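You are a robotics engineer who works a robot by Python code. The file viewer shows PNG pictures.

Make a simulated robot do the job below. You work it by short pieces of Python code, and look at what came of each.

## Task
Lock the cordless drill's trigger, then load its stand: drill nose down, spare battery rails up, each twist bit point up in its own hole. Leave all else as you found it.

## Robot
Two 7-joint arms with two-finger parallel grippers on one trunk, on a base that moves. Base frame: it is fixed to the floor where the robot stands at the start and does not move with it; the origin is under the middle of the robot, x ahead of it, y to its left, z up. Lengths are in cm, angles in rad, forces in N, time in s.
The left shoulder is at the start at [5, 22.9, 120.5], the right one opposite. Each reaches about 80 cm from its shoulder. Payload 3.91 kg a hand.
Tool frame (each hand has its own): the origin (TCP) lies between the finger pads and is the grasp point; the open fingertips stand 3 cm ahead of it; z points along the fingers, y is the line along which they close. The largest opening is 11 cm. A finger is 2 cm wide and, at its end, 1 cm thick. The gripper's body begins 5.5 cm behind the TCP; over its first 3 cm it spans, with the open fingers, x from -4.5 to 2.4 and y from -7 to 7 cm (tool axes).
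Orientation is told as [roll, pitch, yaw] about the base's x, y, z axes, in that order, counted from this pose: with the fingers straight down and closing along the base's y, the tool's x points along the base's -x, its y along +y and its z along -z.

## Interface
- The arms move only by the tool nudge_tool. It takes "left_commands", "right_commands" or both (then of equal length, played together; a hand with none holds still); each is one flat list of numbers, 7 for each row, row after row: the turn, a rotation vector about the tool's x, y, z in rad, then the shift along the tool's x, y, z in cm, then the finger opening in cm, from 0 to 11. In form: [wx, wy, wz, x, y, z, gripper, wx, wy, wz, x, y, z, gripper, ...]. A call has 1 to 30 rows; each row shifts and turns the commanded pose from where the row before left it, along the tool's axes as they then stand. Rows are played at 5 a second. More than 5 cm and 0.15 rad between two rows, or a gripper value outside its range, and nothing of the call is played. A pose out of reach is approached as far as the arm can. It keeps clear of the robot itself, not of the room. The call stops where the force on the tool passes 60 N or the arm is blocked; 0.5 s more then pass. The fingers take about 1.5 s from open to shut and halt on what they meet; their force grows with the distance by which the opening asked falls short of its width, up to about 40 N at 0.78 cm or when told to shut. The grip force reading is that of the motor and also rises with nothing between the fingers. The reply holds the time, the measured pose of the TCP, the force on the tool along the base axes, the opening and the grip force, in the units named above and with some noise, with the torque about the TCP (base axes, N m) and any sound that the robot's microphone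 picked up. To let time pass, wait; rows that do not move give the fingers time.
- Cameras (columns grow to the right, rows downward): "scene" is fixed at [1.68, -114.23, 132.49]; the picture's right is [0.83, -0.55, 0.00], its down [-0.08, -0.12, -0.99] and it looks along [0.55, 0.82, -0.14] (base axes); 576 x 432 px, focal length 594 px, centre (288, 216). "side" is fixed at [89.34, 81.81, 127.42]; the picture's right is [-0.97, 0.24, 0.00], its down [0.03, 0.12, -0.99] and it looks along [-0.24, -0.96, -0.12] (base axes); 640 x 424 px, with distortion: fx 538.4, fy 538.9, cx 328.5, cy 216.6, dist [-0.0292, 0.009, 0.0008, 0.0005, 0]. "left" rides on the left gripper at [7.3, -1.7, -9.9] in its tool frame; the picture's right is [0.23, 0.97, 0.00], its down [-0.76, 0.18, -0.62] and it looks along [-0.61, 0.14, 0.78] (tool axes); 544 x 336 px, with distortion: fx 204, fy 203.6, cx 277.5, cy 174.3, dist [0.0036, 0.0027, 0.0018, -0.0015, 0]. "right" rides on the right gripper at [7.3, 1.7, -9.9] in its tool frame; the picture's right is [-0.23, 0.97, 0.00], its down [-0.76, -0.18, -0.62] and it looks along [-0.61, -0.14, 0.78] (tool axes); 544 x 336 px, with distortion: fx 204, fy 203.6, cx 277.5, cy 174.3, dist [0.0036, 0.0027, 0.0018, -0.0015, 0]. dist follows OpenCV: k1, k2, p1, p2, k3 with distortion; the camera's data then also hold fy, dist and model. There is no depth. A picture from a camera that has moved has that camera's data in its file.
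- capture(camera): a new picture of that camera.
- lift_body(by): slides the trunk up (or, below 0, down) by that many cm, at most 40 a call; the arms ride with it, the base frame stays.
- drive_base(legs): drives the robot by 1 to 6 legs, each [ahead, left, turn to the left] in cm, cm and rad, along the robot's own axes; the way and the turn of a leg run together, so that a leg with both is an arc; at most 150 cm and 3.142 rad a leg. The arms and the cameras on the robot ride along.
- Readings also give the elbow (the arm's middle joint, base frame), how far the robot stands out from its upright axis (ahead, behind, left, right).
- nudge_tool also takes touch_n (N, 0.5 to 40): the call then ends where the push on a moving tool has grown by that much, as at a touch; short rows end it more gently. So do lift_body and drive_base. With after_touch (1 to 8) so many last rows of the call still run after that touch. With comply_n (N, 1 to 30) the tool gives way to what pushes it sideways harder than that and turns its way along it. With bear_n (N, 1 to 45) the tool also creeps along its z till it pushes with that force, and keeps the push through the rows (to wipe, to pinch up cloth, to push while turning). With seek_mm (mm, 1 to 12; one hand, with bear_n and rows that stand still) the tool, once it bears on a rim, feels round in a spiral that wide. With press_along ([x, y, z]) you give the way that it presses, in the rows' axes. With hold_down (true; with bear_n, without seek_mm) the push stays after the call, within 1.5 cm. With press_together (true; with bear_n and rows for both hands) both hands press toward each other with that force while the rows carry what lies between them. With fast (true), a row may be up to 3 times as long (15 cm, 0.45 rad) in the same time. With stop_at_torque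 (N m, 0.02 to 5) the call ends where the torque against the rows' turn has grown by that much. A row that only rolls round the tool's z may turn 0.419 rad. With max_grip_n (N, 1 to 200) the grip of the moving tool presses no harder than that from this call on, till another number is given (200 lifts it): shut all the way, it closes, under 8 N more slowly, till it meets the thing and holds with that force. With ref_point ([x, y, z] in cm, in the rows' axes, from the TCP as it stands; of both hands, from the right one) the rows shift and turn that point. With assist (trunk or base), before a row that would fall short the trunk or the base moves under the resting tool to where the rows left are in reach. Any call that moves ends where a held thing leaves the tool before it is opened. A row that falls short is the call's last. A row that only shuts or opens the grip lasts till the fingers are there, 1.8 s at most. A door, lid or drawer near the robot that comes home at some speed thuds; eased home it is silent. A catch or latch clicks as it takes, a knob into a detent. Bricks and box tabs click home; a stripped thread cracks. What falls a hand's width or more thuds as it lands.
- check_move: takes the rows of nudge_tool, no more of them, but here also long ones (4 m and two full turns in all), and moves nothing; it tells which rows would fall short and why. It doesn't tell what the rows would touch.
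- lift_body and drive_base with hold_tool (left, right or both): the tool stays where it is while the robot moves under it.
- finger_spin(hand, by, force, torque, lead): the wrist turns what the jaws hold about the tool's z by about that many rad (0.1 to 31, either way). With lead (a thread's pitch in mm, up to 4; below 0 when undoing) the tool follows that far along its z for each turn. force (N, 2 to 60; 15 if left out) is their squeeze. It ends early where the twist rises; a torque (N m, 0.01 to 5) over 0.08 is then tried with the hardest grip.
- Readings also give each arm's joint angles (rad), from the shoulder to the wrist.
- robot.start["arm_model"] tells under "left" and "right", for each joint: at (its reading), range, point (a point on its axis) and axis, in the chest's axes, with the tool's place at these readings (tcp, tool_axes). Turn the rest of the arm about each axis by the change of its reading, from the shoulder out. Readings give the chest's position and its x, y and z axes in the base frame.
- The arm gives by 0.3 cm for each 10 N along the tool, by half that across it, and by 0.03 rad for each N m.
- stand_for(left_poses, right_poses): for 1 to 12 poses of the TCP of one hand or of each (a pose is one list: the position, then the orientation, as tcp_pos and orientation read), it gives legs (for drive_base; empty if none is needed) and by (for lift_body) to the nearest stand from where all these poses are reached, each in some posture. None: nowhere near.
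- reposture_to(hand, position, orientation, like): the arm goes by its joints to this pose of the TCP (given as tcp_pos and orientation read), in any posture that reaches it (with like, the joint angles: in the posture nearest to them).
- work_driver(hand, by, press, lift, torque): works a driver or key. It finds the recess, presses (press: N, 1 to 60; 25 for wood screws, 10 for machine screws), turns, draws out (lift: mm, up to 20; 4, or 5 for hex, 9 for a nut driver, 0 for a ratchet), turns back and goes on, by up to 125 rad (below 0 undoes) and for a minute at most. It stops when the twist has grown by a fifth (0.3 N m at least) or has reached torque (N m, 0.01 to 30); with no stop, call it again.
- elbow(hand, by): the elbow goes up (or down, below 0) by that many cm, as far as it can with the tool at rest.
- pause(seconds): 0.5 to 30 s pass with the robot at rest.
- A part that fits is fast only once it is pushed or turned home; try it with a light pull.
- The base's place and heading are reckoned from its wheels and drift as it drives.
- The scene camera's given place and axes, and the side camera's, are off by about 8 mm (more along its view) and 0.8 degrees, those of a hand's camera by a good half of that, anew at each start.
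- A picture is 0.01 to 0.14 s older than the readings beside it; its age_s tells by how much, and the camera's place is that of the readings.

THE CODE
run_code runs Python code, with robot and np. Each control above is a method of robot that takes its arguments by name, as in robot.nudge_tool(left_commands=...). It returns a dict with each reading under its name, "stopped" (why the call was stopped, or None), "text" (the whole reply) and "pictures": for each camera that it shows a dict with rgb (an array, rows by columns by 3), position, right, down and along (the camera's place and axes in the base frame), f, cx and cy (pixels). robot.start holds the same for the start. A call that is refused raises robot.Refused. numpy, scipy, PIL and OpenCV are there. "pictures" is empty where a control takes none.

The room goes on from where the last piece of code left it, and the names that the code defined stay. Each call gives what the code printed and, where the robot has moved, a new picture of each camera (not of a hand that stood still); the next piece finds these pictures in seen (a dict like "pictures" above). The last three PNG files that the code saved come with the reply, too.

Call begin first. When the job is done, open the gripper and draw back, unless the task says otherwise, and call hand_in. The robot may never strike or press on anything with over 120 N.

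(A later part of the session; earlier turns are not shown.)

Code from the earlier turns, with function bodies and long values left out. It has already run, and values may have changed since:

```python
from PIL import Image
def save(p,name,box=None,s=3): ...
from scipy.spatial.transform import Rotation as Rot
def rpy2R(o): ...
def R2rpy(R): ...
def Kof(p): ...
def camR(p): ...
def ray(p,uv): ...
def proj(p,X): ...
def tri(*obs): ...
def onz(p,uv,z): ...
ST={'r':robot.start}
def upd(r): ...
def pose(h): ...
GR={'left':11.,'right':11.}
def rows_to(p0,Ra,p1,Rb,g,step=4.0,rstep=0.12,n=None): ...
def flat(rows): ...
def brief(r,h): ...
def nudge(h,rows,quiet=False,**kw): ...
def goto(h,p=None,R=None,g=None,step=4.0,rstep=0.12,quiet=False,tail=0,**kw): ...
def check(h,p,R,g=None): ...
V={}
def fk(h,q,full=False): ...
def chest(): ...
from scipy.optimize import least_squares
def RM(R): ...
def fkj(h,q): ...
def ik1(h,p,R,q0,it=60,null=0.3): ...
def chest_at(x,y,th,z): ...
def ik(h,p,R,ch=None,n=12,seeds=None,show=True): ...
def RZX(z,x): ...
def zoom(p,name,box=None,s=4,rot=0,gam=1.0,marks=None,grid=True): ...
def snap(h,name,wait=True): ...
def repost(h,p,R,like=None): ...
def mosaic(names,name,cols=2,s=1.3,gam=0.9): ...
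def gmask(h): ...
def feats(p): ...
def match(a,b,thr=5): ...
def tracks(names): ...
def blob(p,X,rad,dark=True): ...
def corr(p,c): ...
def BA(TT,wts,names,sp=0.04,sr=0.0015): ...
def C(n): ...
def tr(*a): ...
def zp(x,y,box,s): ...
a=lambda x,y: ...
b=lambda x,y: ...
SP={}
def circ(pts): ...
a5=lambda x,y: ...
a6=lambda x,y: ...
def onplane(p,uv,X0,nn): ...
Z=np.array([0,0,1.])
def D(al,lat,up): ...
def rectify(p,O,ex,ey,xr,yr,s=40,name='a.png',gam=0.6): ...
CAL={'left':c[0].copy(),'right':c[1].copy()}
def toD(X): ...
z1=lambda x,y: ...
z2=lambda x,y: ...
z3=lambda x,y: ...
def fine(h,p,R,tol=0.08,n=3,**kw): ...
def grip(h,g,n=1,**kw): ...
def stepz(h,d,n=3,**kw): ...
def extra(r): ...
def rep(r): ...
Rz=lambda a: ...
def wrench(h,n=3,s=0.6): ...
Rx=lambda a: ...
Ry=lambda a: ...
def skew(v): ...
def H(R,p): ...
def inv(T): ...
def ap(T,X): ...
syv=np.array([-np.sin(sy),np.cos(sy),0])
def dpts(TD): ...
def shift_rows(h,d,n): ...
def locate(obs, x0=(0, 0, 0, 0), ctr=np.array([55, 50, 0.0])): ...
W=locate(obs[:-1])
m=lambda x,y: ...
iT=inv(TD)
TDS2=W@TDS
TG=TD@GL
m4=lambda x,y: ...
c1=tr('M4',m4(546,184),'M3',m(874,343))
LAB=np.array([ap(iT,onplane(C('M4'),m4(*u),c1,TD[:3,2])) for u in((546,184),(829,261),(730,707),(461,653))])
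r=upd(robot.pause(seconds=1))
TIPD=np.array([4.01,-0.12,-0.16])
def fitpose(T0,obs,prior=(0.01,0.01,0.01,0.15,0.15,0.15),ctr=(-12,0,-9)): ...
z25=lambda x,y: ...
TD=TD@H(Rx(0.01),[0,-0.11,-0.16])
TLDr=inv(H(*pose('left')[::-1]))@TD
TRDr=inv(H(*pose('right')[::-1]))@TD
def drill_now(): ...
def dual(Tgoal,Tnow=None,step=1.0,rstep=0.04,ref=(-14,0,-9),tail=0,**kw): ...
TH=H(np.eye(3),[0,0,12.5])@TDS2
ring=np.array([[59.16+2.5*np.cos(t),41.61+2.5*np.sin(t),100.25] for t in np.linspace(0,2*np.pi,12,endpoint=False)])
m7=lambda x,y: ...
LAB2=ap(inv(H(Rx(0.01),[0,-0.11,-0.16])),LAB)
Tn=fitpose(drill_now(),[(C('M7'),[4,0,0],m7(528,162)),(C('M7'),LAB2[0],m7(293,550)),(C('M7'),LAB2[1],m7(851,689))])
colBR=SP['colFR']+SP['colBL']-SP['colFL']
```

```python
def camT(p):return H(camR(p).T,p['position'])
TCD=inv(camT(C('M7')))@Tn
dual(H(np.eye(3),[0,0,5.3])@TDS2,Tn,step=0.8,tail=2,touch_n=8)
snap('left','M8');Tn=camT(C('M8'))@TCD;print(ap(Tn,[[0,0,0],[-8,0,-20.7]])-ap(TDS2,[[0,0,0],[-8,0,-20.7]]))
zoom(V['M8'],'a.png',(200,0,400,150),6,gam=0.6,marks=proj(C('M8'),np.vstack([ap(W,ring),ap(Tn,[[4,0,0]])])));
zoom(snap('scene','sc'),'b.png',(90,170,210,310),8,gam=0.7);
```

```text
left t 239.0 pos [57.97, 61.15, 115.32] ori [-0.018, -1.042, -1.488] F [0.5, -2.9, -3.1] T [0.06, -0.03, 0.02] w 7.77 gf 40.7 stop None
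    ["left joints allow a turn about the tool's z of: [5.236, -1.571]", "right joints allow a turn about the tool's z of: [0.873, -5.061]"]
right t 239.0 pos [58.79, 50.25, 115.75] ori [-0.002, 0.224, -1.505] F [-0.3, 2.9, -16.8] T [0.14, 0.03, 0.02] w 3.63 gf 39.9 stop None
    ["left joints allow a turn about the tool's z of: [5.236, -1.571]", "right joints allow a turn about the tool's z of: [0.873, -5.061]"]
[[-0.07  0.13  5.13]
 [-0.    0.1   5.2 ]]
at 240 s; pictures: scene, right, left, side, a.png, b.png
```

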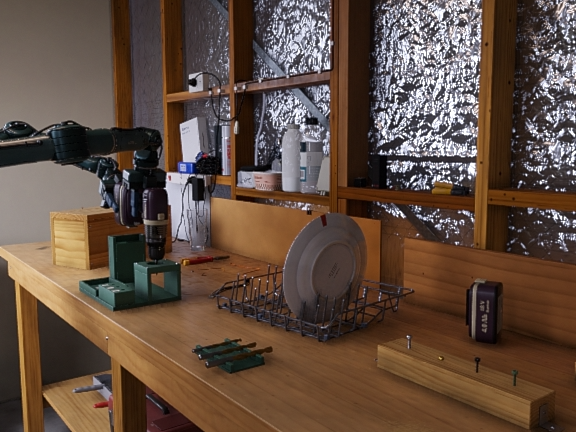

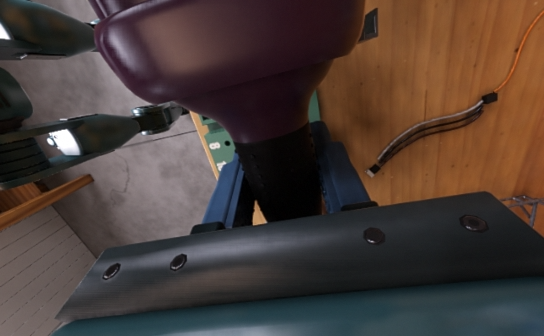

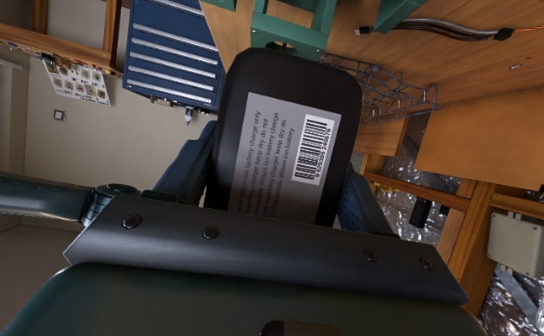

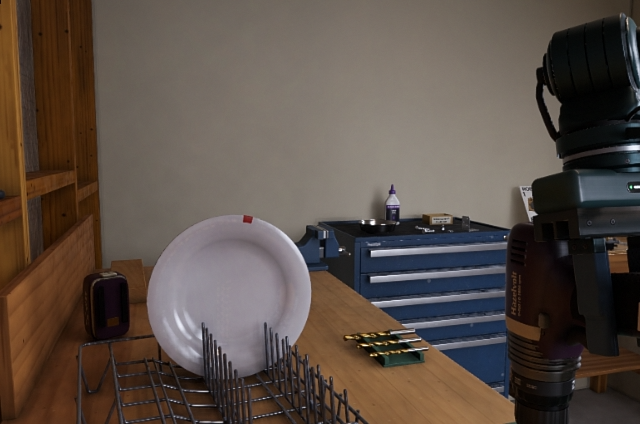

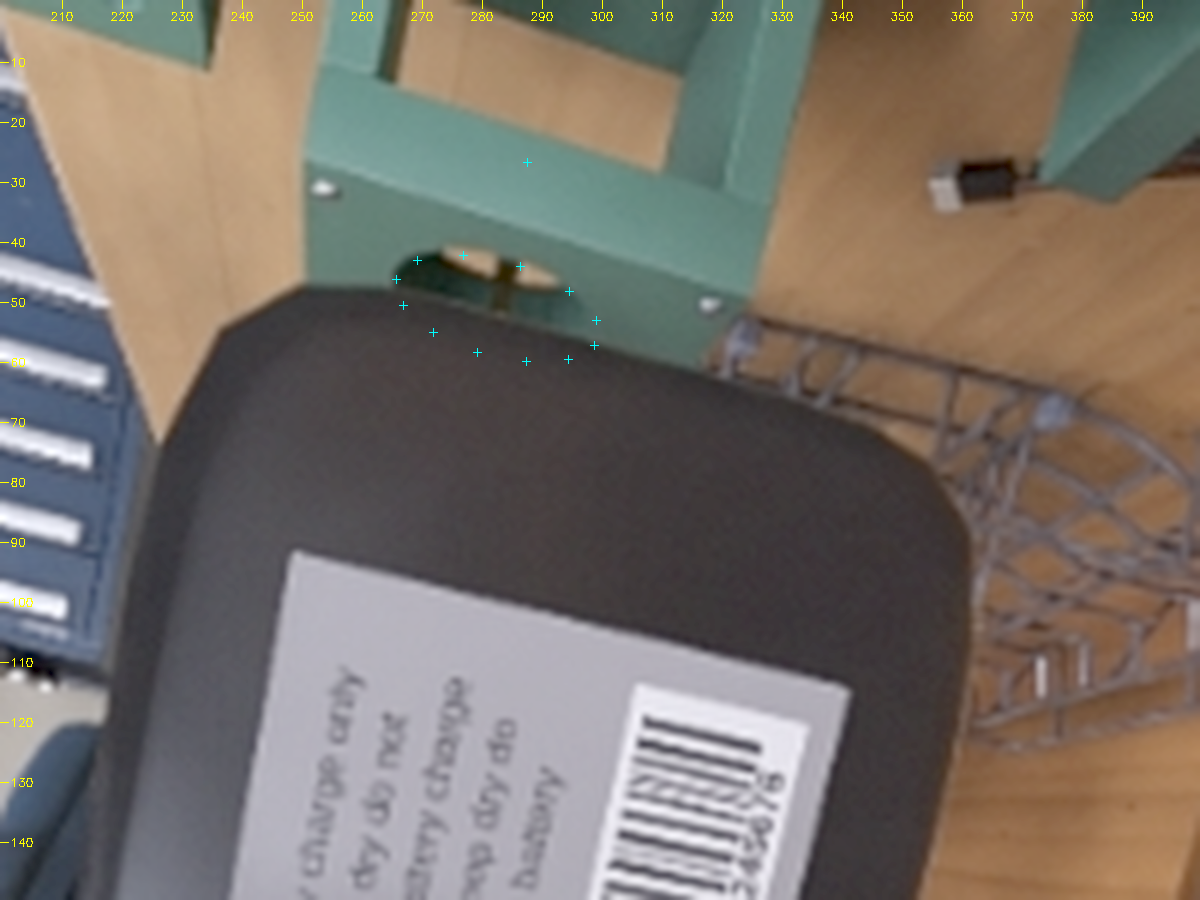

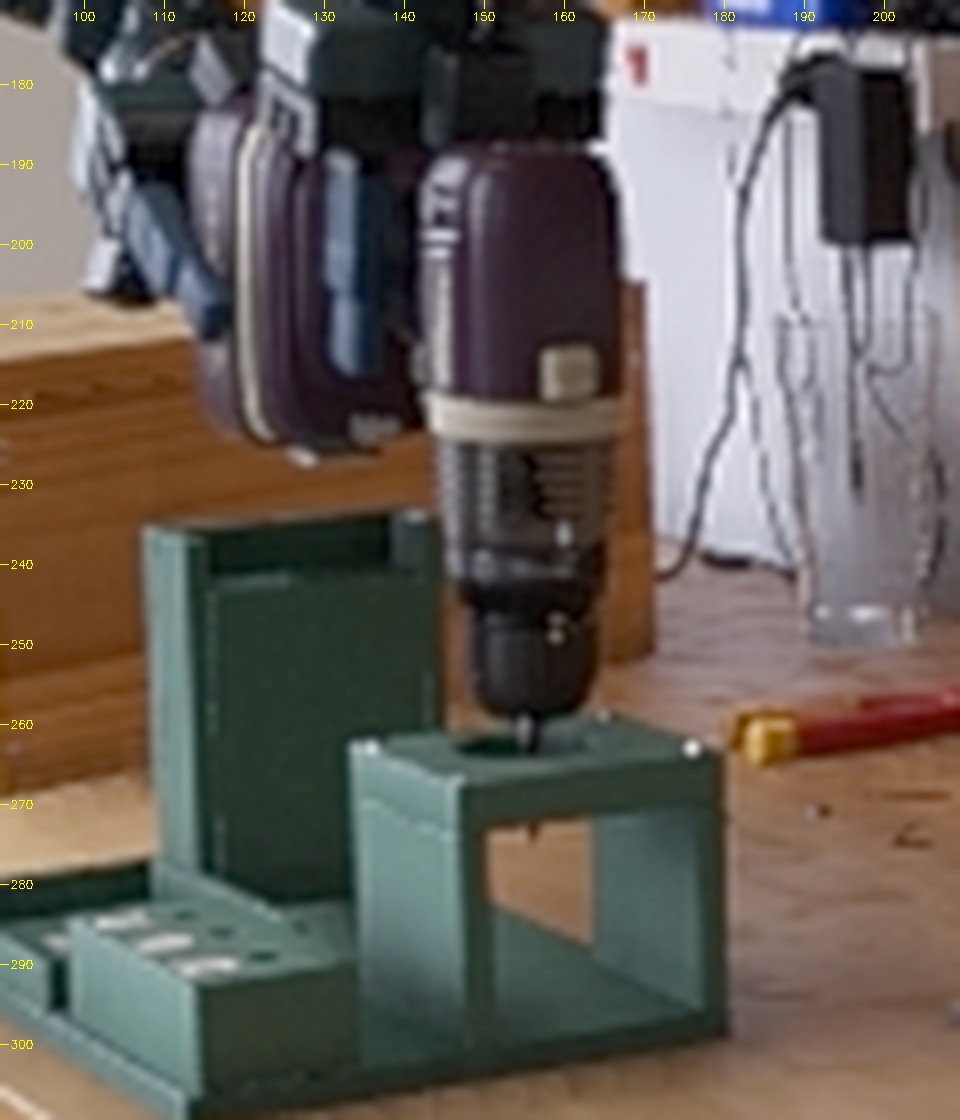

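```python
def both(d,n=1,tail=3,**kw):
    r=upd(robot.nudge_tool(left_commands=flat(shift_rows('left',d,n)+[[0]*6+[GR['left']]]*tail),right_commands=flat(shift_rows('right',d,n)+[[0]*6+[GR['right']]]*tail),**kw))
    Fs=np.array(r['left_ft_force'])+r['right_ft_force'];print('L',r['left_tcp_pos'],'R',r['right_tcp_pos'],'FL',r['left_ft_force'],'FR',r['right_ft_force'],'sum',Fs,r['stopped'],extra(r));return r,Fs
r,Fs=both([0,-0.05,-1.5],3,touch_n=6)
for dz in[1,1,0.6,0.4,0.3,0.3,0.3,0.3,0.3]:
    if r['stopped'] or Fs[2]>-13 or np.hypot(*Fs[:2])>5:break
    r,Fs=both([0,0,-dz],2,touch_n=8)
snap('left','M9');Tn=camT(C('M9'))@TCD;print(ap(Tn,[[0,0,0],[-8,0,-20.7]])-ap(TDS2,[[0,0,0],[-8,0,-20.7]]))
zoom(snap('scene','sc'),'b.png',(90,180,210,310),8,gam=0.7);
```

```text
L [58.08, 61.17, 113.81] R [58.87, 50.1, 114.27] FL [-0.4, 0.4, -2.6] FR [-0.2, -1.1, -15.6] sum [ -0.6  -0.7 -18.2] None []
L [57.97, 61.29, 112.93] R [58.74, 50.23, 113.38] FL [-0.1, 2.7, -2.1] FR [0.3, 1.1, -13.6] sum [  0.2   3.8 -15.7] None []
L [58.08, 61.2, 111.86] R [58.67, 50.28, 112.43] FL [-2.9, 0.2, -2.0] FR [1.1, 4.2, -14.7] sum [ -1.8   4.4 -16.7] None []
L [57.97, 61.24, 111.31] R [58.75, 50.25, 111.79] FL [-1.4, -1.1, -1.3] FR [0.2, 3.9, -15.9] sum [ -1.2   2.8 -17.2] None []
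L [57.89, 61.31, 110.94] R [58.67, 50.36, 111.16] FL [-1.2, -1.3, -0.9] FR [0.3, 3.8, -16.3] sum [ -0.9   2.5 -17.2] None []
L [57.86, 61.27, 110.56] R [58.71, 50.34, 111.01] FL [-1.5, -2.8, -1.9] FR [-0.8, 4.1, -15.9] sum [ -2.3   1.3 -17.8] None []
L [57.82, 61.35, 110.3] R [58.69, 50.26, 110.73] FL [-0.1, 0.2, -1.6] FR [-0.4, 3.6, -13.4] sum [ -0.5   3.8 -15. ] None []
L [57.86, 61.44, 110.03] R [58.63, 50.41, 110.66] FL [0.2, 4.1, 0.7] FR [-1.9, 1.6, -9.1] sum [-1.7  5.7 -8.4] None []
[[-0.08  0.16  0.26]
 [-0.04  0.23  0.09]]
at 252 s; pictures: scene, right, left, side, b.png
```

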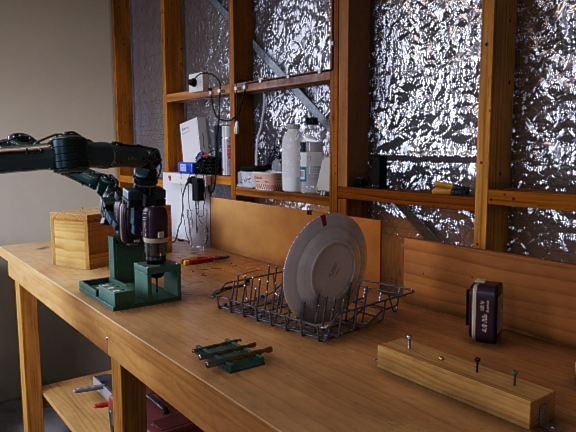

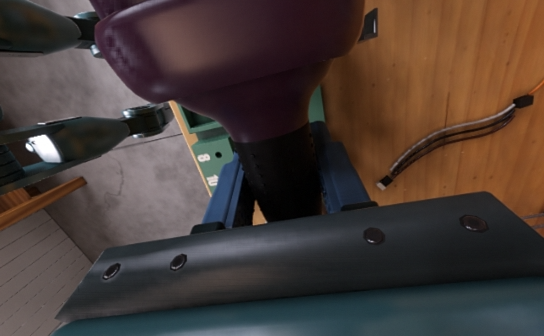

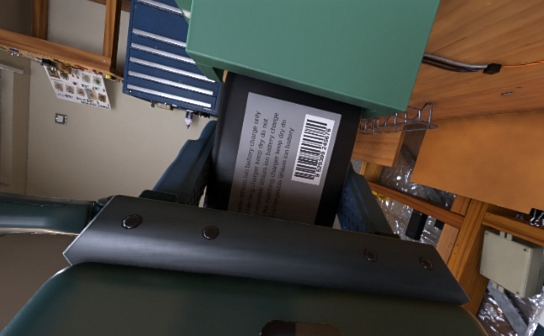

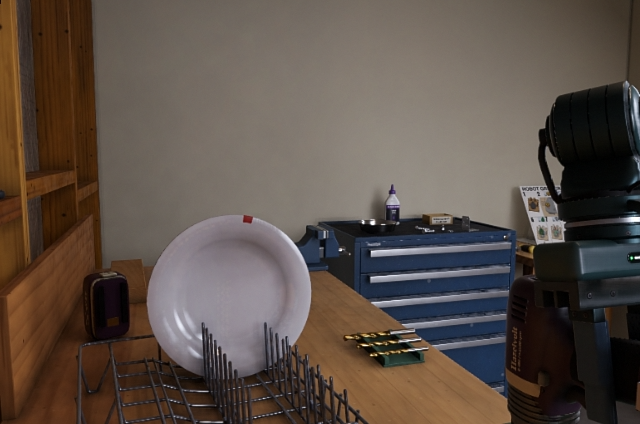

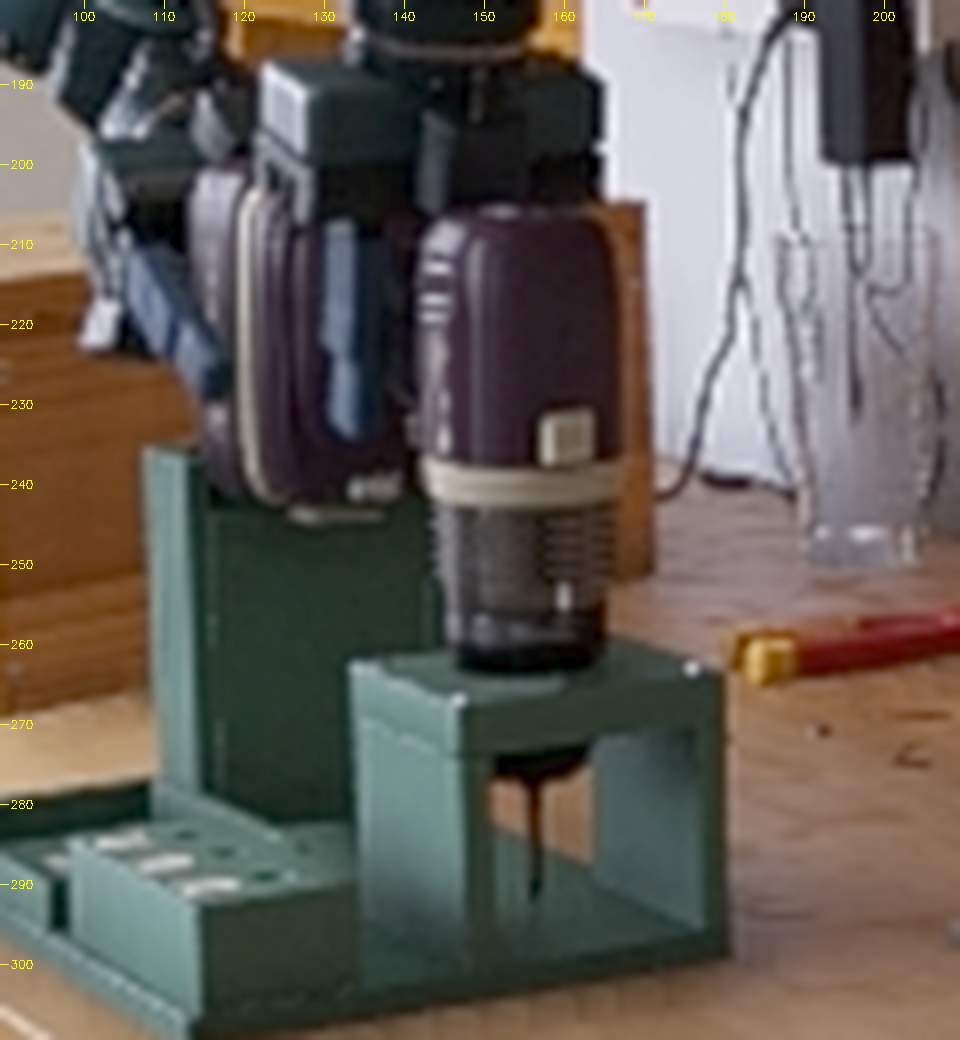

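```python
r,Fs=both([0,0.12,-0.15],1)
grip('left',10.5,n=2);r=upd(robot.pause(seconds=0.7));brief(r,'right')
for i in range(4):
    if r['right_ft_force'][2]>-3:break
    r=nudge('right',shift_rows('right',[0,0,-0.15],1)+[[0]*7]*3)
grip('right',7.5,n=2);r=upd(robot.pause(seconds=1));brief(r,'right');brief(r,'left')
zoom(snap('scene','sc'),'b.png',(90,180,210,310),8,gam=0.7);
```

```text
L [57.88, 61.43, 109.94] R [58.6, 50.45, 110.62] FL [-1.2, 4.7, 1.4] FR [-2.6, 1.8, -7.4] sum [-3.8  6.5 -6. ] None []
left t 255.0 pos [57.91, 61.58, 109.97] ori [-0.016, -1.047, -1.493] F [-0.1, -0.1, -0.4] T [0.02, 0.0, 0.0] w 10.45 gf 0.1 stop None
    ["left joints allow a turn about the tool's z of: [5.061, -1.745]"]
right t 256.0 pos [58.62, 50.42, 110.55] ori [0.004, 0.212, -1.507] F [-2.9, 2.4, -8.1] T [-0.3, -0.09, -0.16] w 3.63 gf 39.8 stop None
right t 256.9 pos [58.61, 50.42, 110.55] ori [0.004, 0.212, -1.507] F [-2.0, 2.8, -6.9] T [-0.32, -0.1, -0.13] w 3.63 gf 40.0 stop None
    ["right joints allow a turn about the tool's z of: [0.873, -5.061]"]
right t 257.8 pos [58.6, 50.42, 110.55] ori [0.006, 0.212, -1.507] F [-3.3, 1.8, -4.8] T [-0.32, -0.11, -0.2] w 3.63 gf 39.8 stop None
    ["right joints allow a turn about the tool's z of: [0.873, -5.061]"]
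right t 258.7 pos [58.61, 50.42, 110.55] ori [0.006, 0.212, -1.507] F [-3.1, 2.6, -2.0] T [-0.38, -0.07, -0.12] w 3.63 gf 39.6 stop None
    ["right joints allow a turn about the tool's z of: [0.873, -5.061]"]
right t 262.0 pos [58.72, 50.64, 110.68] ori [-0.002, 0.221, -1.502] F [-0.3, -0.6, 1.2] T [-0.1, -0.01, -0.05] w 7.53 gf 0.0 stop None
    ["right joints allow a turn about the tool's z of: [0.873, -5.061]"]
right t 263.0 pos [58.73, 50.63, 110.67] ori [-0.002, 0.219, -1.504] F [-0.5, 0.7, 1.6] T [-0.06, -0.01, 0.0] w 7.53 gf 0.1 stop None
left t 263.0 pos [57.85, 61.42, 110.05] ori [-0.015, -1.046, -1.494] F [-1.1, -0.3, -0.2] T [-0.01, 0.0, -0.04] w 10.45 gf 0.0 stop None
at 263 s; pictures: scene, right, left, side, b.png
```

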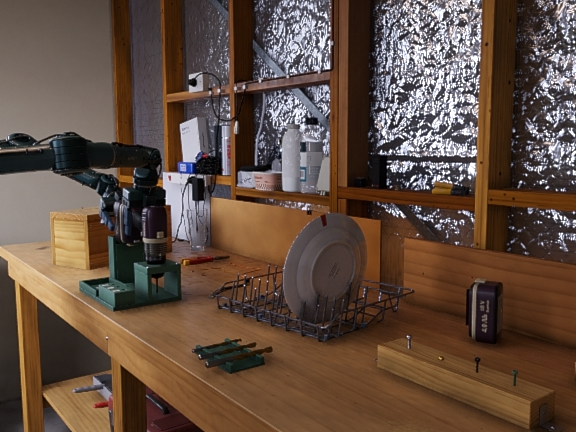

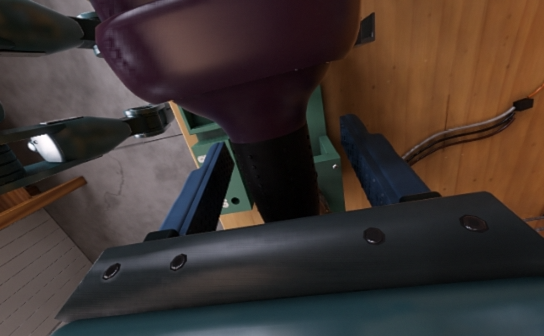

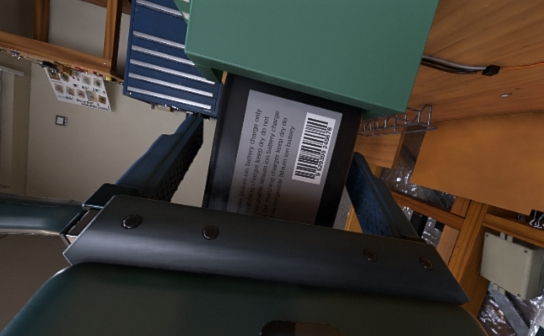

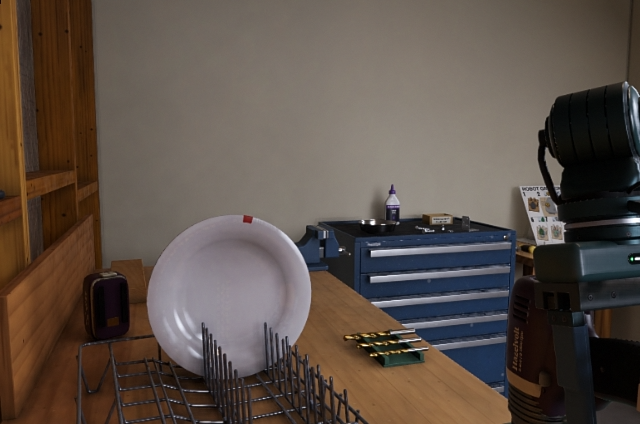

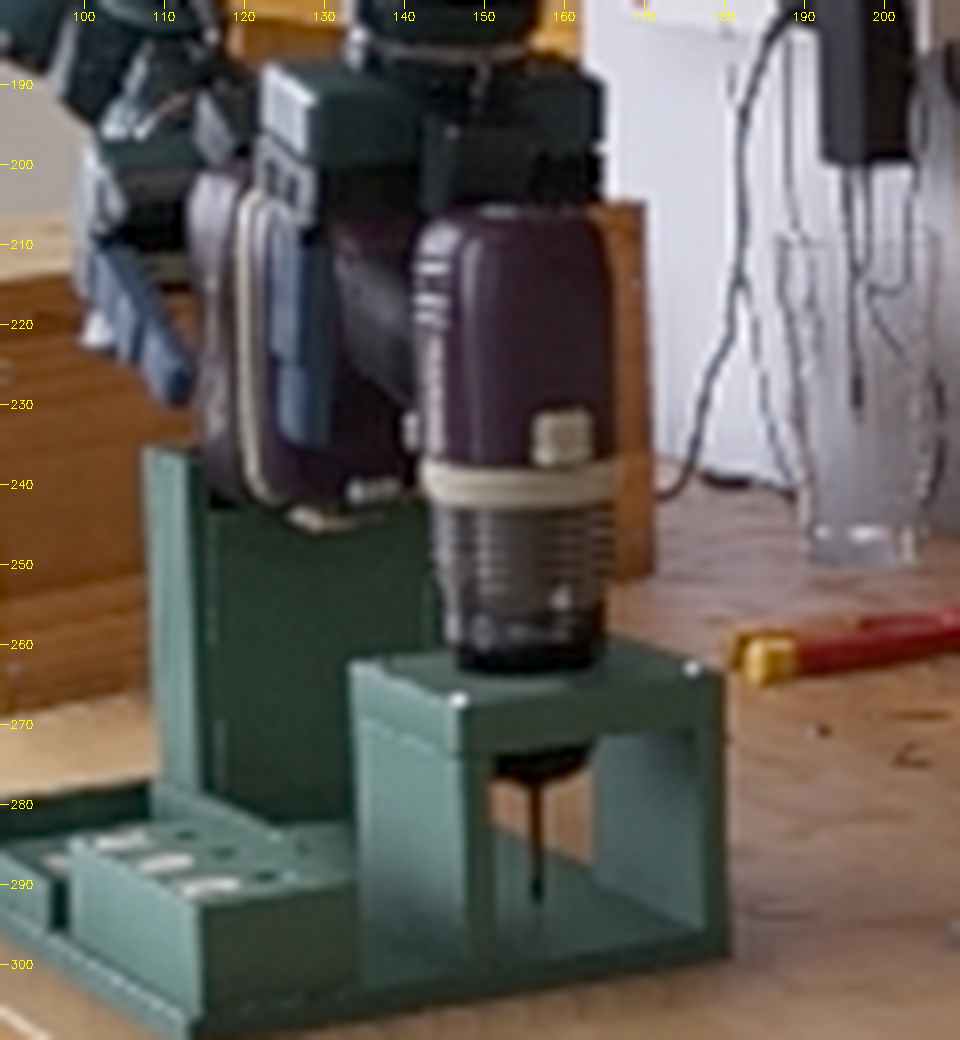

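```python
pR,RR=pose('right');goto('right',pR+[0,0.3,3],step=1,touch_n=5);goto('right',pR+[0,0,13],step=3,touch_n=5)
pL,RL=pose('left');goto('left',pL-8*RL[:,2],step=2,touch_n=5)
goto('left',[46,70,117],[0,-1.0,-1.1],g=11,quiet=True)
goto('left',[43,58,112],[0,-0.95,-0.45]);snap('left','M10')
rectify(C('M10'),TDS2[:3,3],syv,Z,(-8,26),(-8,24),32,'a.png');
```

```text
right t 264.6 pos [58.67, 50.61, 112.7] ori [-0.002, 0.221, -1.504] F [0.0, 0.8, -0.6] T [-0.01, 0.0, -0.01] w 7.53 gf 0.2 stop None
    ["right joints allow a turn about the tool's z of: [0.873, -5.061]"]
right t 269.8 pos [58.66, 50.5, 123.42] ori [-0.002, 0.221, -1.504] F [0.1, -0.4, 0.9] T [0.04, 0.0, 0.0] w 7.53 gf 0.0 stop None
    ["right joints allow a turn about the tool's z of: [0.873, -5.061]"]
left t 273.4 pos [57.61, 68.13, 113.76] ori [-0.014, -1.046, -1.494] F [0.7, -0.1, 0.2] T [-0.01, -0.01, -0.01] w 10.45 gf 0.1 stop None
    ["left joints allow a turn about the tool's z of: [5.061, -1.745]"]
left t 276.7 pos [43.02, 58.09, 111.87] ori [-0.005, -0.946, -0.447] F [-0.5, -0.5, 0.2] T [0.02, 0.01, 0.03] w 10.97 gf 0.0 stop None
    ["left joints allow a turn about the tool's z of: [5.934, -2.618]"]
at 278 s; pictures: scene, right, left, side, a.png
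```

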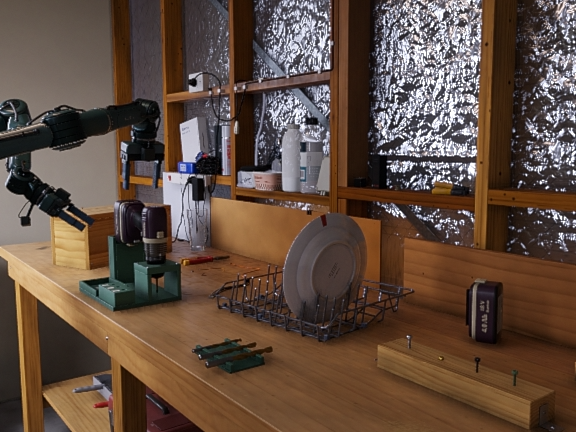

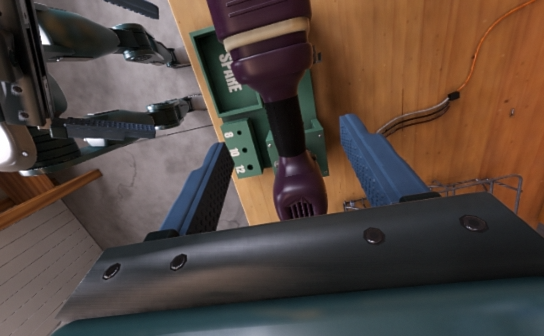

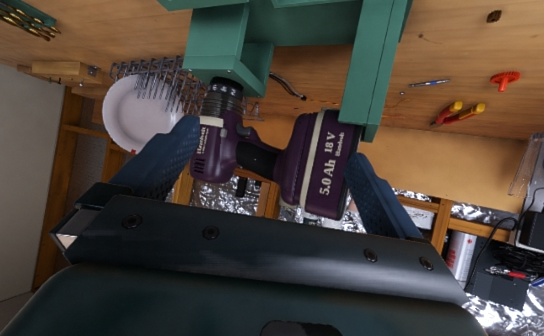

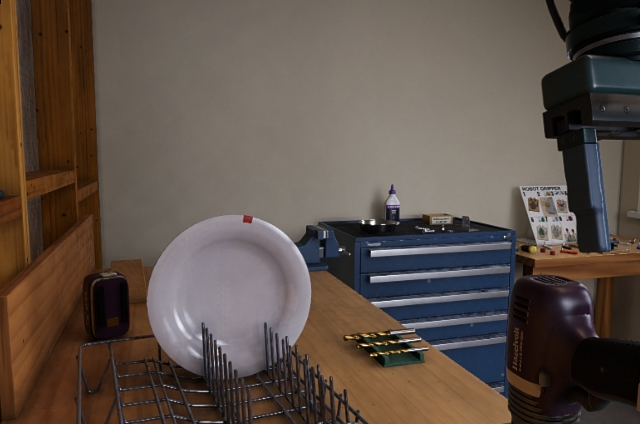

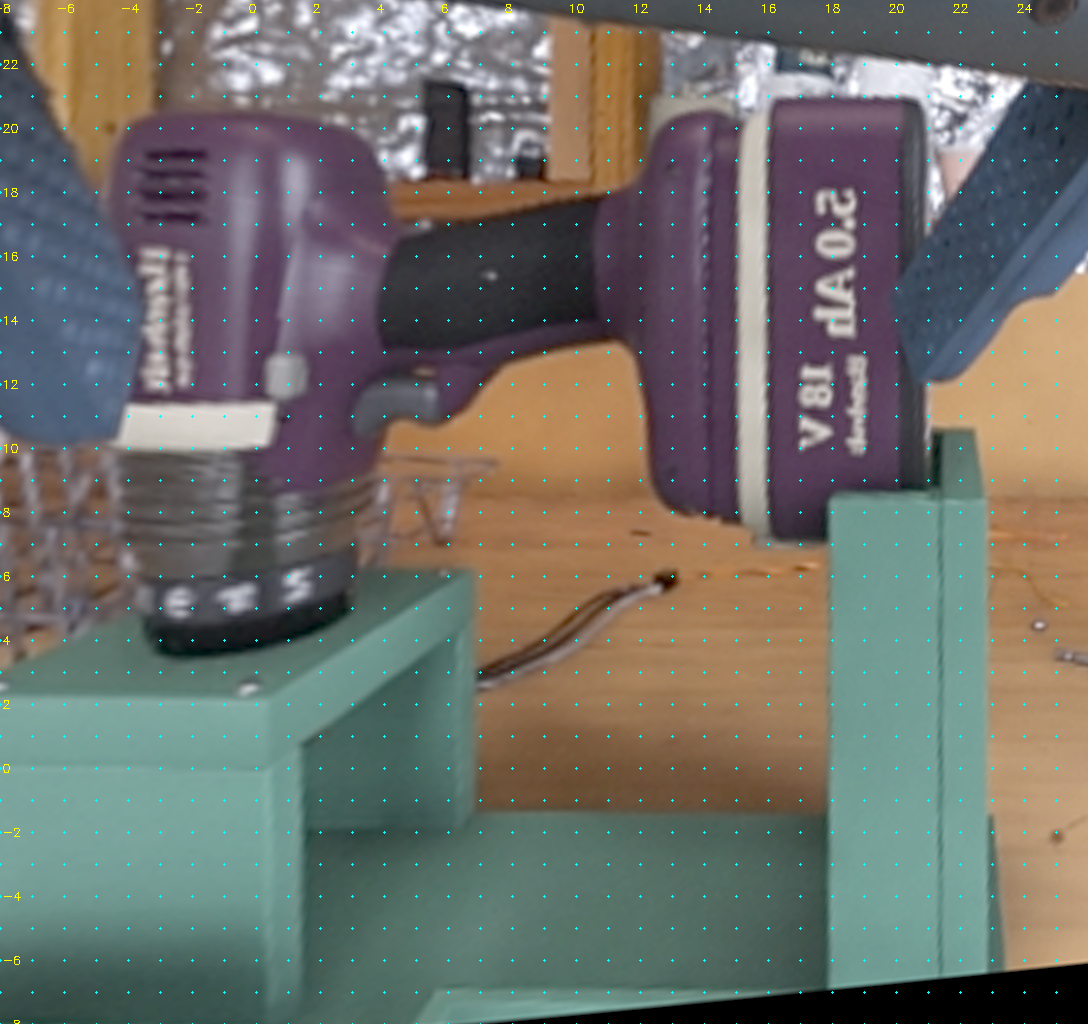

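```python
p=corr(dict(seen['right']),CAL['right'])
for u in((178,55),(195,100),(165,30)):print(onz(p,u,3),onz(p,u,12))
print('batt',tr('R2',(135,203),'R3',(86,146),'R4',(28,157)))
goto('right',[48,40,124],[0,-0.2,-0.6],quiet=True,g=11)
goto('right',[38,30,118],[0,0.0,0.0],quiet=True)
check('right',[36,30,116],[0,0.55,0.0])
goto('right',[36,30,116],[0,0.55,0.0]);snap('right','N0');print(ST['r']['right_joint angles'])
zoom(V['N0'],'a.png',None,2.5,gam=0.6);
```

```text
[-2.12 74.74  3.  ] [ 2.13 73.4  12.  ]
[-0.71 49.99  3.  ] [ 3.43 50.36 12.  ]
[-4.71 87.06  3.  ] [-0.29 84.88 12.  ]
[106.17 -30.91  96.61] [[0.6, -0.3], [-0.2, 0.4], [-0.6, -0.1]]
batt [106.17 -30.91  96.61]
every row is in reach
right t 282.9 pos [35.74, 29.94, 115.95] ori [0.003, 0.558, 0.002] F [0.3, 0.1, -0.3] T [0.0, -0.01, 0.0] w 11.02 gf 0.1 stop None
    ["right joints allow a turn about the tool's z of: [2.269, -3.665]"]
[1.859, 1.059, -1.815, 1.763, 2.084, -1.97, 0.763]
at 284 s; pictures: scene, right, side, a.png
```

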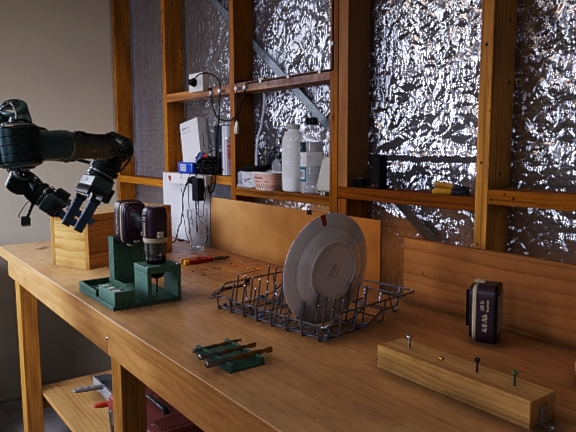

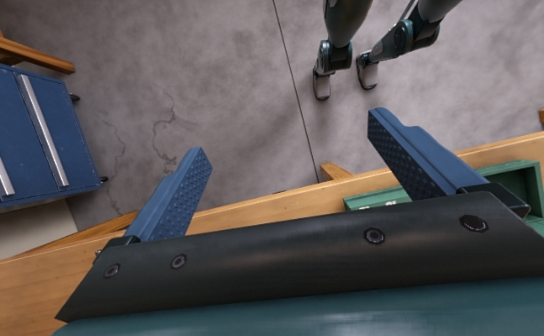

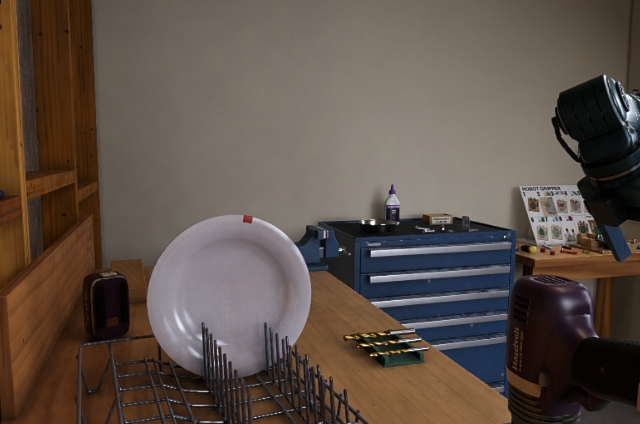

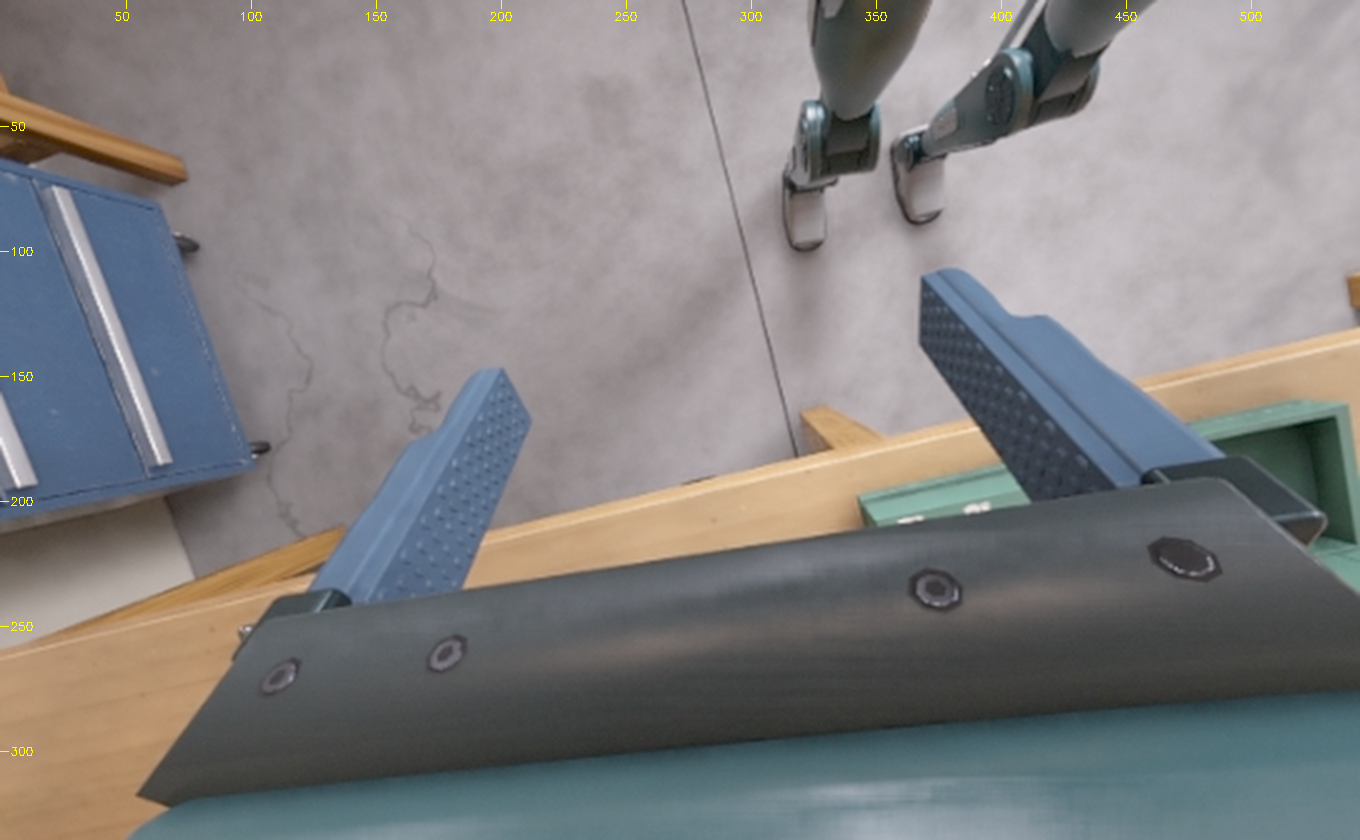

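```python
p=C('N0');print('toe',onz(p,(322,100),0),onz(p,(368,89),0),'knee',onz(p,(338,69),45),onz(p,(338,69),52))
print('edge',onz(p,(200,211),90),onz(p,(500,143),90),onz(p,(20,258),90),'leg',onz(p,(320,165),0),'bin',onz(p,(280,191),2),'leg2',onz(p,(137,211),0))
print('chest',onz(p,(100,181),0),onz(p,(78,97),0),onz(p,(74,72),0))
print('plate',tr('L5',(301,182),'L6',(313,156.5),'L4',(260,190)))
Image.fromarray(np.hstack([zoom(V[k],None,(proj(C(k),[106.2,-30.9,96.6])[0]-40,proj(C(k),[106.2,-30.9,96.6])[1]-40,proj(C(k),[106.2,-30.9,96.6])[0]+40,proj(C(k),[106.2,-30.9,96.6])[1]+40),8,gam=0.55) for k in('R3','R9')])).save('a.png')
for k in('R3','R9'):print(proj(C(k),[106.2,-30.9,96.6]))
```

```text
toe [ 9.81 47.21  0.  ] [ 9.6  73.48  0.  ] knee [ 8.97 49.18 45.  ] [11.16 47.66 52.  ]
edge [43.34  8.76 90.  ] [40.38 62.26 90.  ] [ 47.09 -37.29  90.  ] leg [47.67 39.42  0.  ] bin [59.09 12.07  2.  ] leg2 [ 56.05 -91.66  -0.  ]
chest [  30.05 -113.55   -0.  ] [ -28.34 -111.03    0.  ] [ -44.18 -108.36    0.  ]
[ 80.86  -4.97 116.21] [[-0.4, -0.2], [-0.3, 0.1], [0.5, 0.0]]
plate [ 80.86  -4.97 116.21]
[ 85.91 146.43]
[ 69.77 129.68]
at 284 s; pictures: a.png
```

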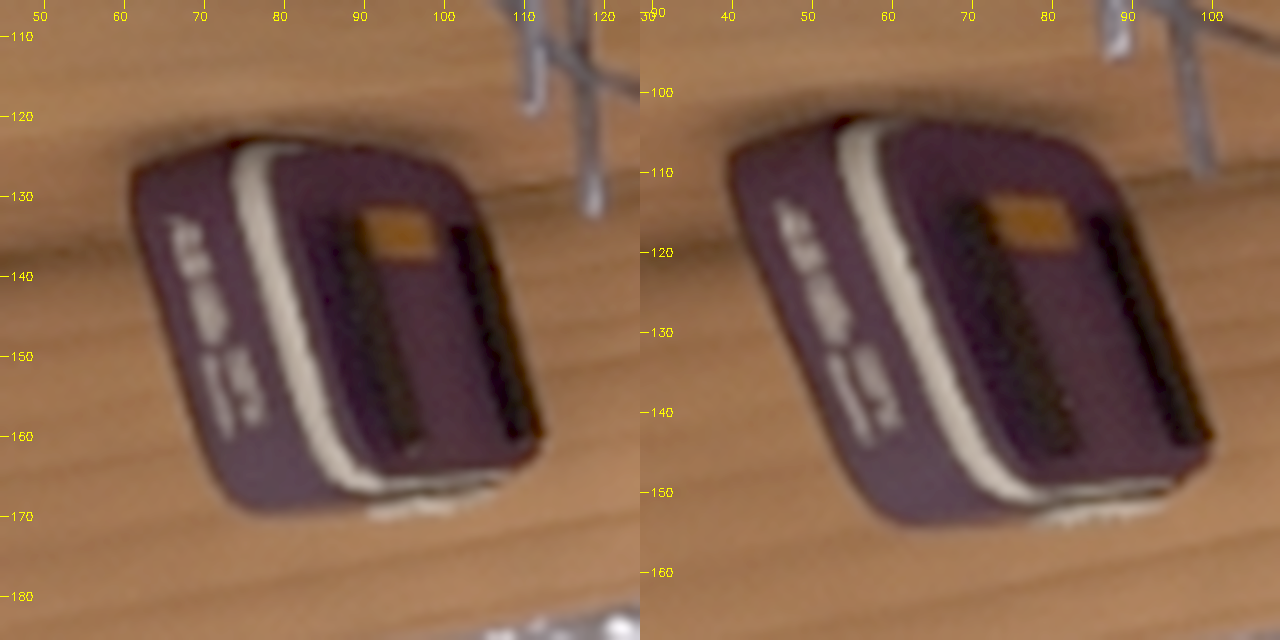

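```python
p=V['M10'];pl=dict(p);Tt=inv(H(p['tR'],p['tp']));pc=C('M10')
def totool(pc,Tt):
    q=dict(pc);q['position']=ap(Tt,pc['position'])
    for k in('right','down','along'):q[k]=Tt[:3,:3]@pc[k]
    return q
pt=totool(pc,Tt)
for u in((65,255),(116,196),(430,240),(469,302),(50,232),(75,210),(199,117),(199,140),(354,152),(343,171)):print(u,onplane(pt,u,np.array([2.4,0,0]),np.array([1.,0,0])),onplane(pt,u,np.array([1.0,0,0]),np.array([1.,0,0])))
goto('right',[38,30,118],[0,-0.6,0.2],quiet=True)
goto('left',[36,78,114],[0,-0.7,-0.3],quiet=True)
goto('left',[32,90,110],[0,-0.6,-0.1]);print(ST['r']['left_joint angles'],ST['r']['left_elbow'],ST['r']['stands out'])
r=upd(robot.drive_base(legs=[[0,-88,0]]));print(r['text'])
```

```text
(65, 255) [ 2.4  -5.18 -7.61] [ 1.   -6.12 -6.96]
(116, 196) [ 2.4  -5.2  -5.82] [ 1.   -6.15 -4.69]
(430, 240) [ 2.4   5.44 -5.55] [ 1.    7.38 -4.35]
(469, 302) [ 2.4   5.36 -7.62] [ 1.    7.28 -6.98]
(50, 232) [ 2.4  -5.83 -7.13] [ 1.   -6.94 -6.35]
(75, 210) [ 2.4  -5.79 -6.46] [ 1.   -6.89 -5.5 ]
(199, 117) [ 2.4  -4.62  0.04] [ 1.   -5.42  2.77]
(199, 140) [ 2.4  -4.   -2.08] [ 1.   -4.62  0.07]
(354, 152) [2.4  4.09 0.01] [1.   5.67 2.72]
(343, 171) [ 2.4   2.82 -2.17] [ 1.    4.05 -0.05]
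left t 288.1 pos [38.38, 71.06, 113.16] ori [-0.007, -0.786, -0.346] F [-0.4, 1.2, 0.7] T [0.01, 0.02, -0.01] w 10.97 gf 0.0 stop None
    ['left hand out of reach, approached as far as the arm can: row 1 (row 1: joint 4 at its end (1 is at the shoulder); short by 3.2 cm and 0.052 rad)', "left joints allow a turn about the tool's z of: [5.236, -2.793]"]
[2.199, 0.628, -2.272, 2.513, 0.716, -1.014, 1.852] [26.43, 101.18, 142.8] [43.4, 29.5, 47.0, 60.2]
t: 296.2
left_tcp_pos: [38.45, -16.92, 113.25]
left_orientation: [-0.005, -0.784, -0.354]
left_ft_force: [0.1, -0.2, 0.3]
left_torque: [-0.02, 0.01, 0.02]
left_grip_width: 10.97
left_gripper_force: 0.0
left_joint angles: [2.199, 0.627, -2.272, 2.513, 0.717, -1.014, 1.854]
left_elbow: [26.55, 13.33, 142.59]
right_tcp_pos: [37.97, -57.8, 118.33]
right_orientation: [0.004, -0.597, 0.191]
right_ft_force: [-0.5, -1.0, 0.6]
right_torque: [0.03, -0.01, -0.01]
right_grip_width: 11.02
right_gripper_force: 0.1
right_joint angles: [1.878, 1.595, -1.635, 2.417, 1.388, -1.258, 0.674]
right_elbow: [6.25, -80.46, 128.42]
trunk travel left (down, up): [-50.4, -0.1]
robot x, y, heading: [0.17, -26.23, -0.004]
stands out: [43.4, 29.5, 46.8, 60.3]
chest position: [0.01, -26.59, 128.39]
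chest axes: [[1.0, 0.0006, 0.0], [-0.0006, 1.0, 0.0008], [0.0, -0.0008, 1.0]]
at 296 s; pictures: scene, right, left, side
```

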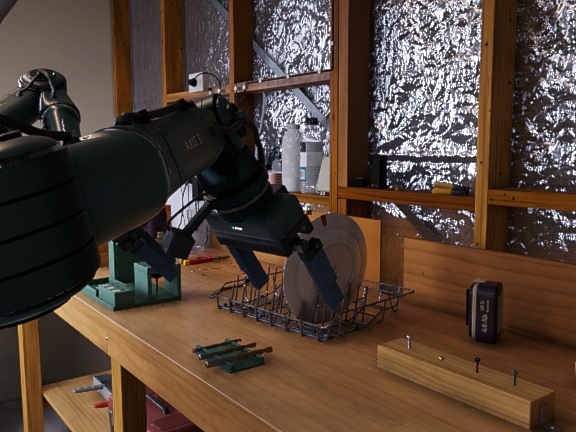

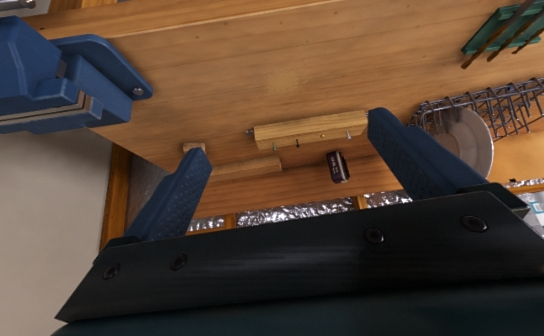

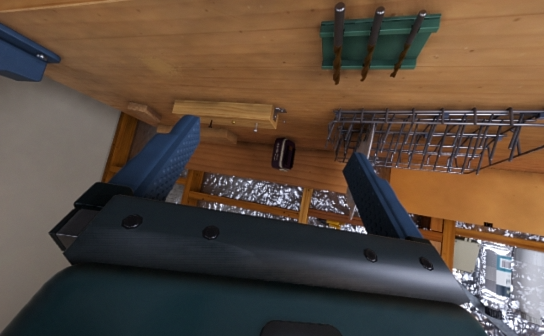

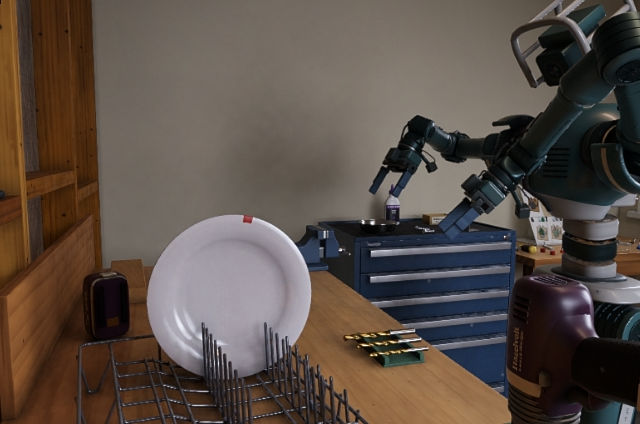

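```python
p=snap('side','side7')
for u in((552,285),(562,250),(522,175)):print(onplane(p,u,np.array([0,-26.,0]),np.array([0,1.,0])))
goto('left',[40,-5,120],[0,-0.7,-0.2],quiet=True);print(ST['r']['left_joint angles'])
ik('left',[38,10,122],[0,-0.7,0]);
repost('left',[38,10,122],[0,-0.7,0],[1.4,1.3,-1.0,2.3,1.4,-1.4,0.4])
pr=corr(dict(seen['right']),CAL['right']);pl=corr(dict(seen['left']),CAL['left'])
print('screws',tri((pr,(350,137)),(pl,(255,130))),'beam end',tri((pr,(254,127)),(pl,(175,100))))
print('vise',onz(pr,(152,95),90))
```

```text
[  7.7  -26.    96.13]
[  5.44 -26.   104.46]
[ 17.09 -26.   122.25]
[2.217, 0.675, -2.264, 2.51, 0.764, -1.002, 1.787]
  q [ 0.63  1.96 -0.45  2.39 -1.67  0.93 -2.37] m 0.12 elbow [ -0.  25. 138.] wrist [ 26.  10. 137.]
  q [ 0.62  1.97 -0.45  2.39  1.47 -0.92  0.78] m 0.12 elbow [ -0.  25. 139.] wrist [ 26.  10. 137.]
  q [-0.28  1.36  0.74  2.39  1.3  -1.49  0.67] m 0.12 elbow [  5.  27. 123.] wrist [ 26.  10. 137.]
left t 299.8 pos [37.9, 10.01, 122.01] ori [-0.003, -0.699, -0.001] F [-0.7, 0.6, 0.9] T [0.03, -0.02, -0.03] w 10.97 gf 0.0 stop None
   q [1.34, 1.737, -1.018, 2.389, 1.393, -1.218, 0.723]
screws (array([ 79.72, -34.27,  96.7 ]), [[0.1, 0.2], [-0.0, -0.3]]) beam end (array([ 78.49, -61.38,  90.42]), [[-0.0, -0.1], [0.0, 0.1]])
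vise [ 62.28 -80.77  90.  ]
at 300 s; pictures: scene, left, side
```

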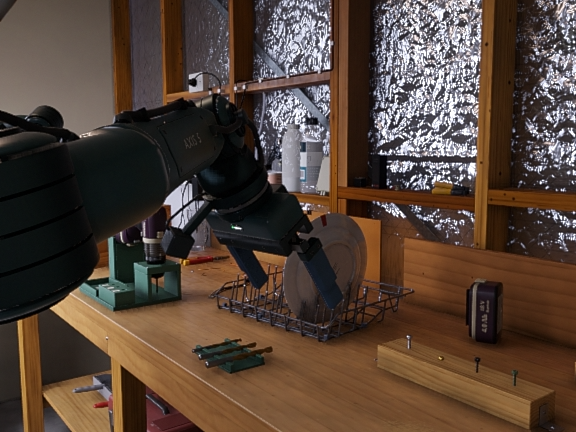

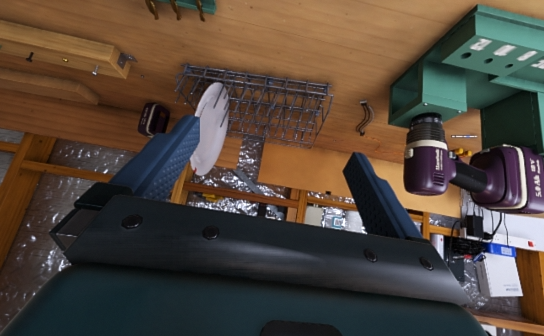

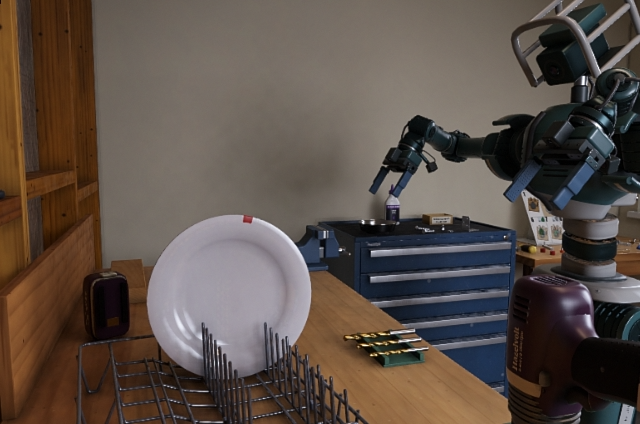

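```python
def drive_to(x,y,th,**kw):
    bx,by,bt=ST['r']['robot x, y, heading'];d=Rz(-bt)@np.array([x-bx,y-by,0]);dt=th-bt
    legs=[]
    if np.hypot(d[0],d[1])>0.3:legs.append([float(d[0]),float(d[1]),0.])
    if abs(dt)>0.02:legs.append([0.,0.,float(dt)])
    r=upd(robot.drive_base(legs=legs,**kw));print(r['robot x, y, heading'],r['stands out'],r['stopped'],extra(r),r['left_tcp_pos'],r['right_tcp_pos']);return r
r=upd(robot.lift_body(by=-3))
goto('right',[42,-52,119],[0,-0.7,0.1],quiet=True)
drive_to(18,-29,0.25)
snap('right','N1')
```

```text
[18.12, -29.07, 0.268] [45.1, 29.5, 60.4, 58.2] None [] [45.24, 16.12, 119.19] [65.19, -42.43, 119.09]
at 305 s; pictures: scene, right, left, side
```

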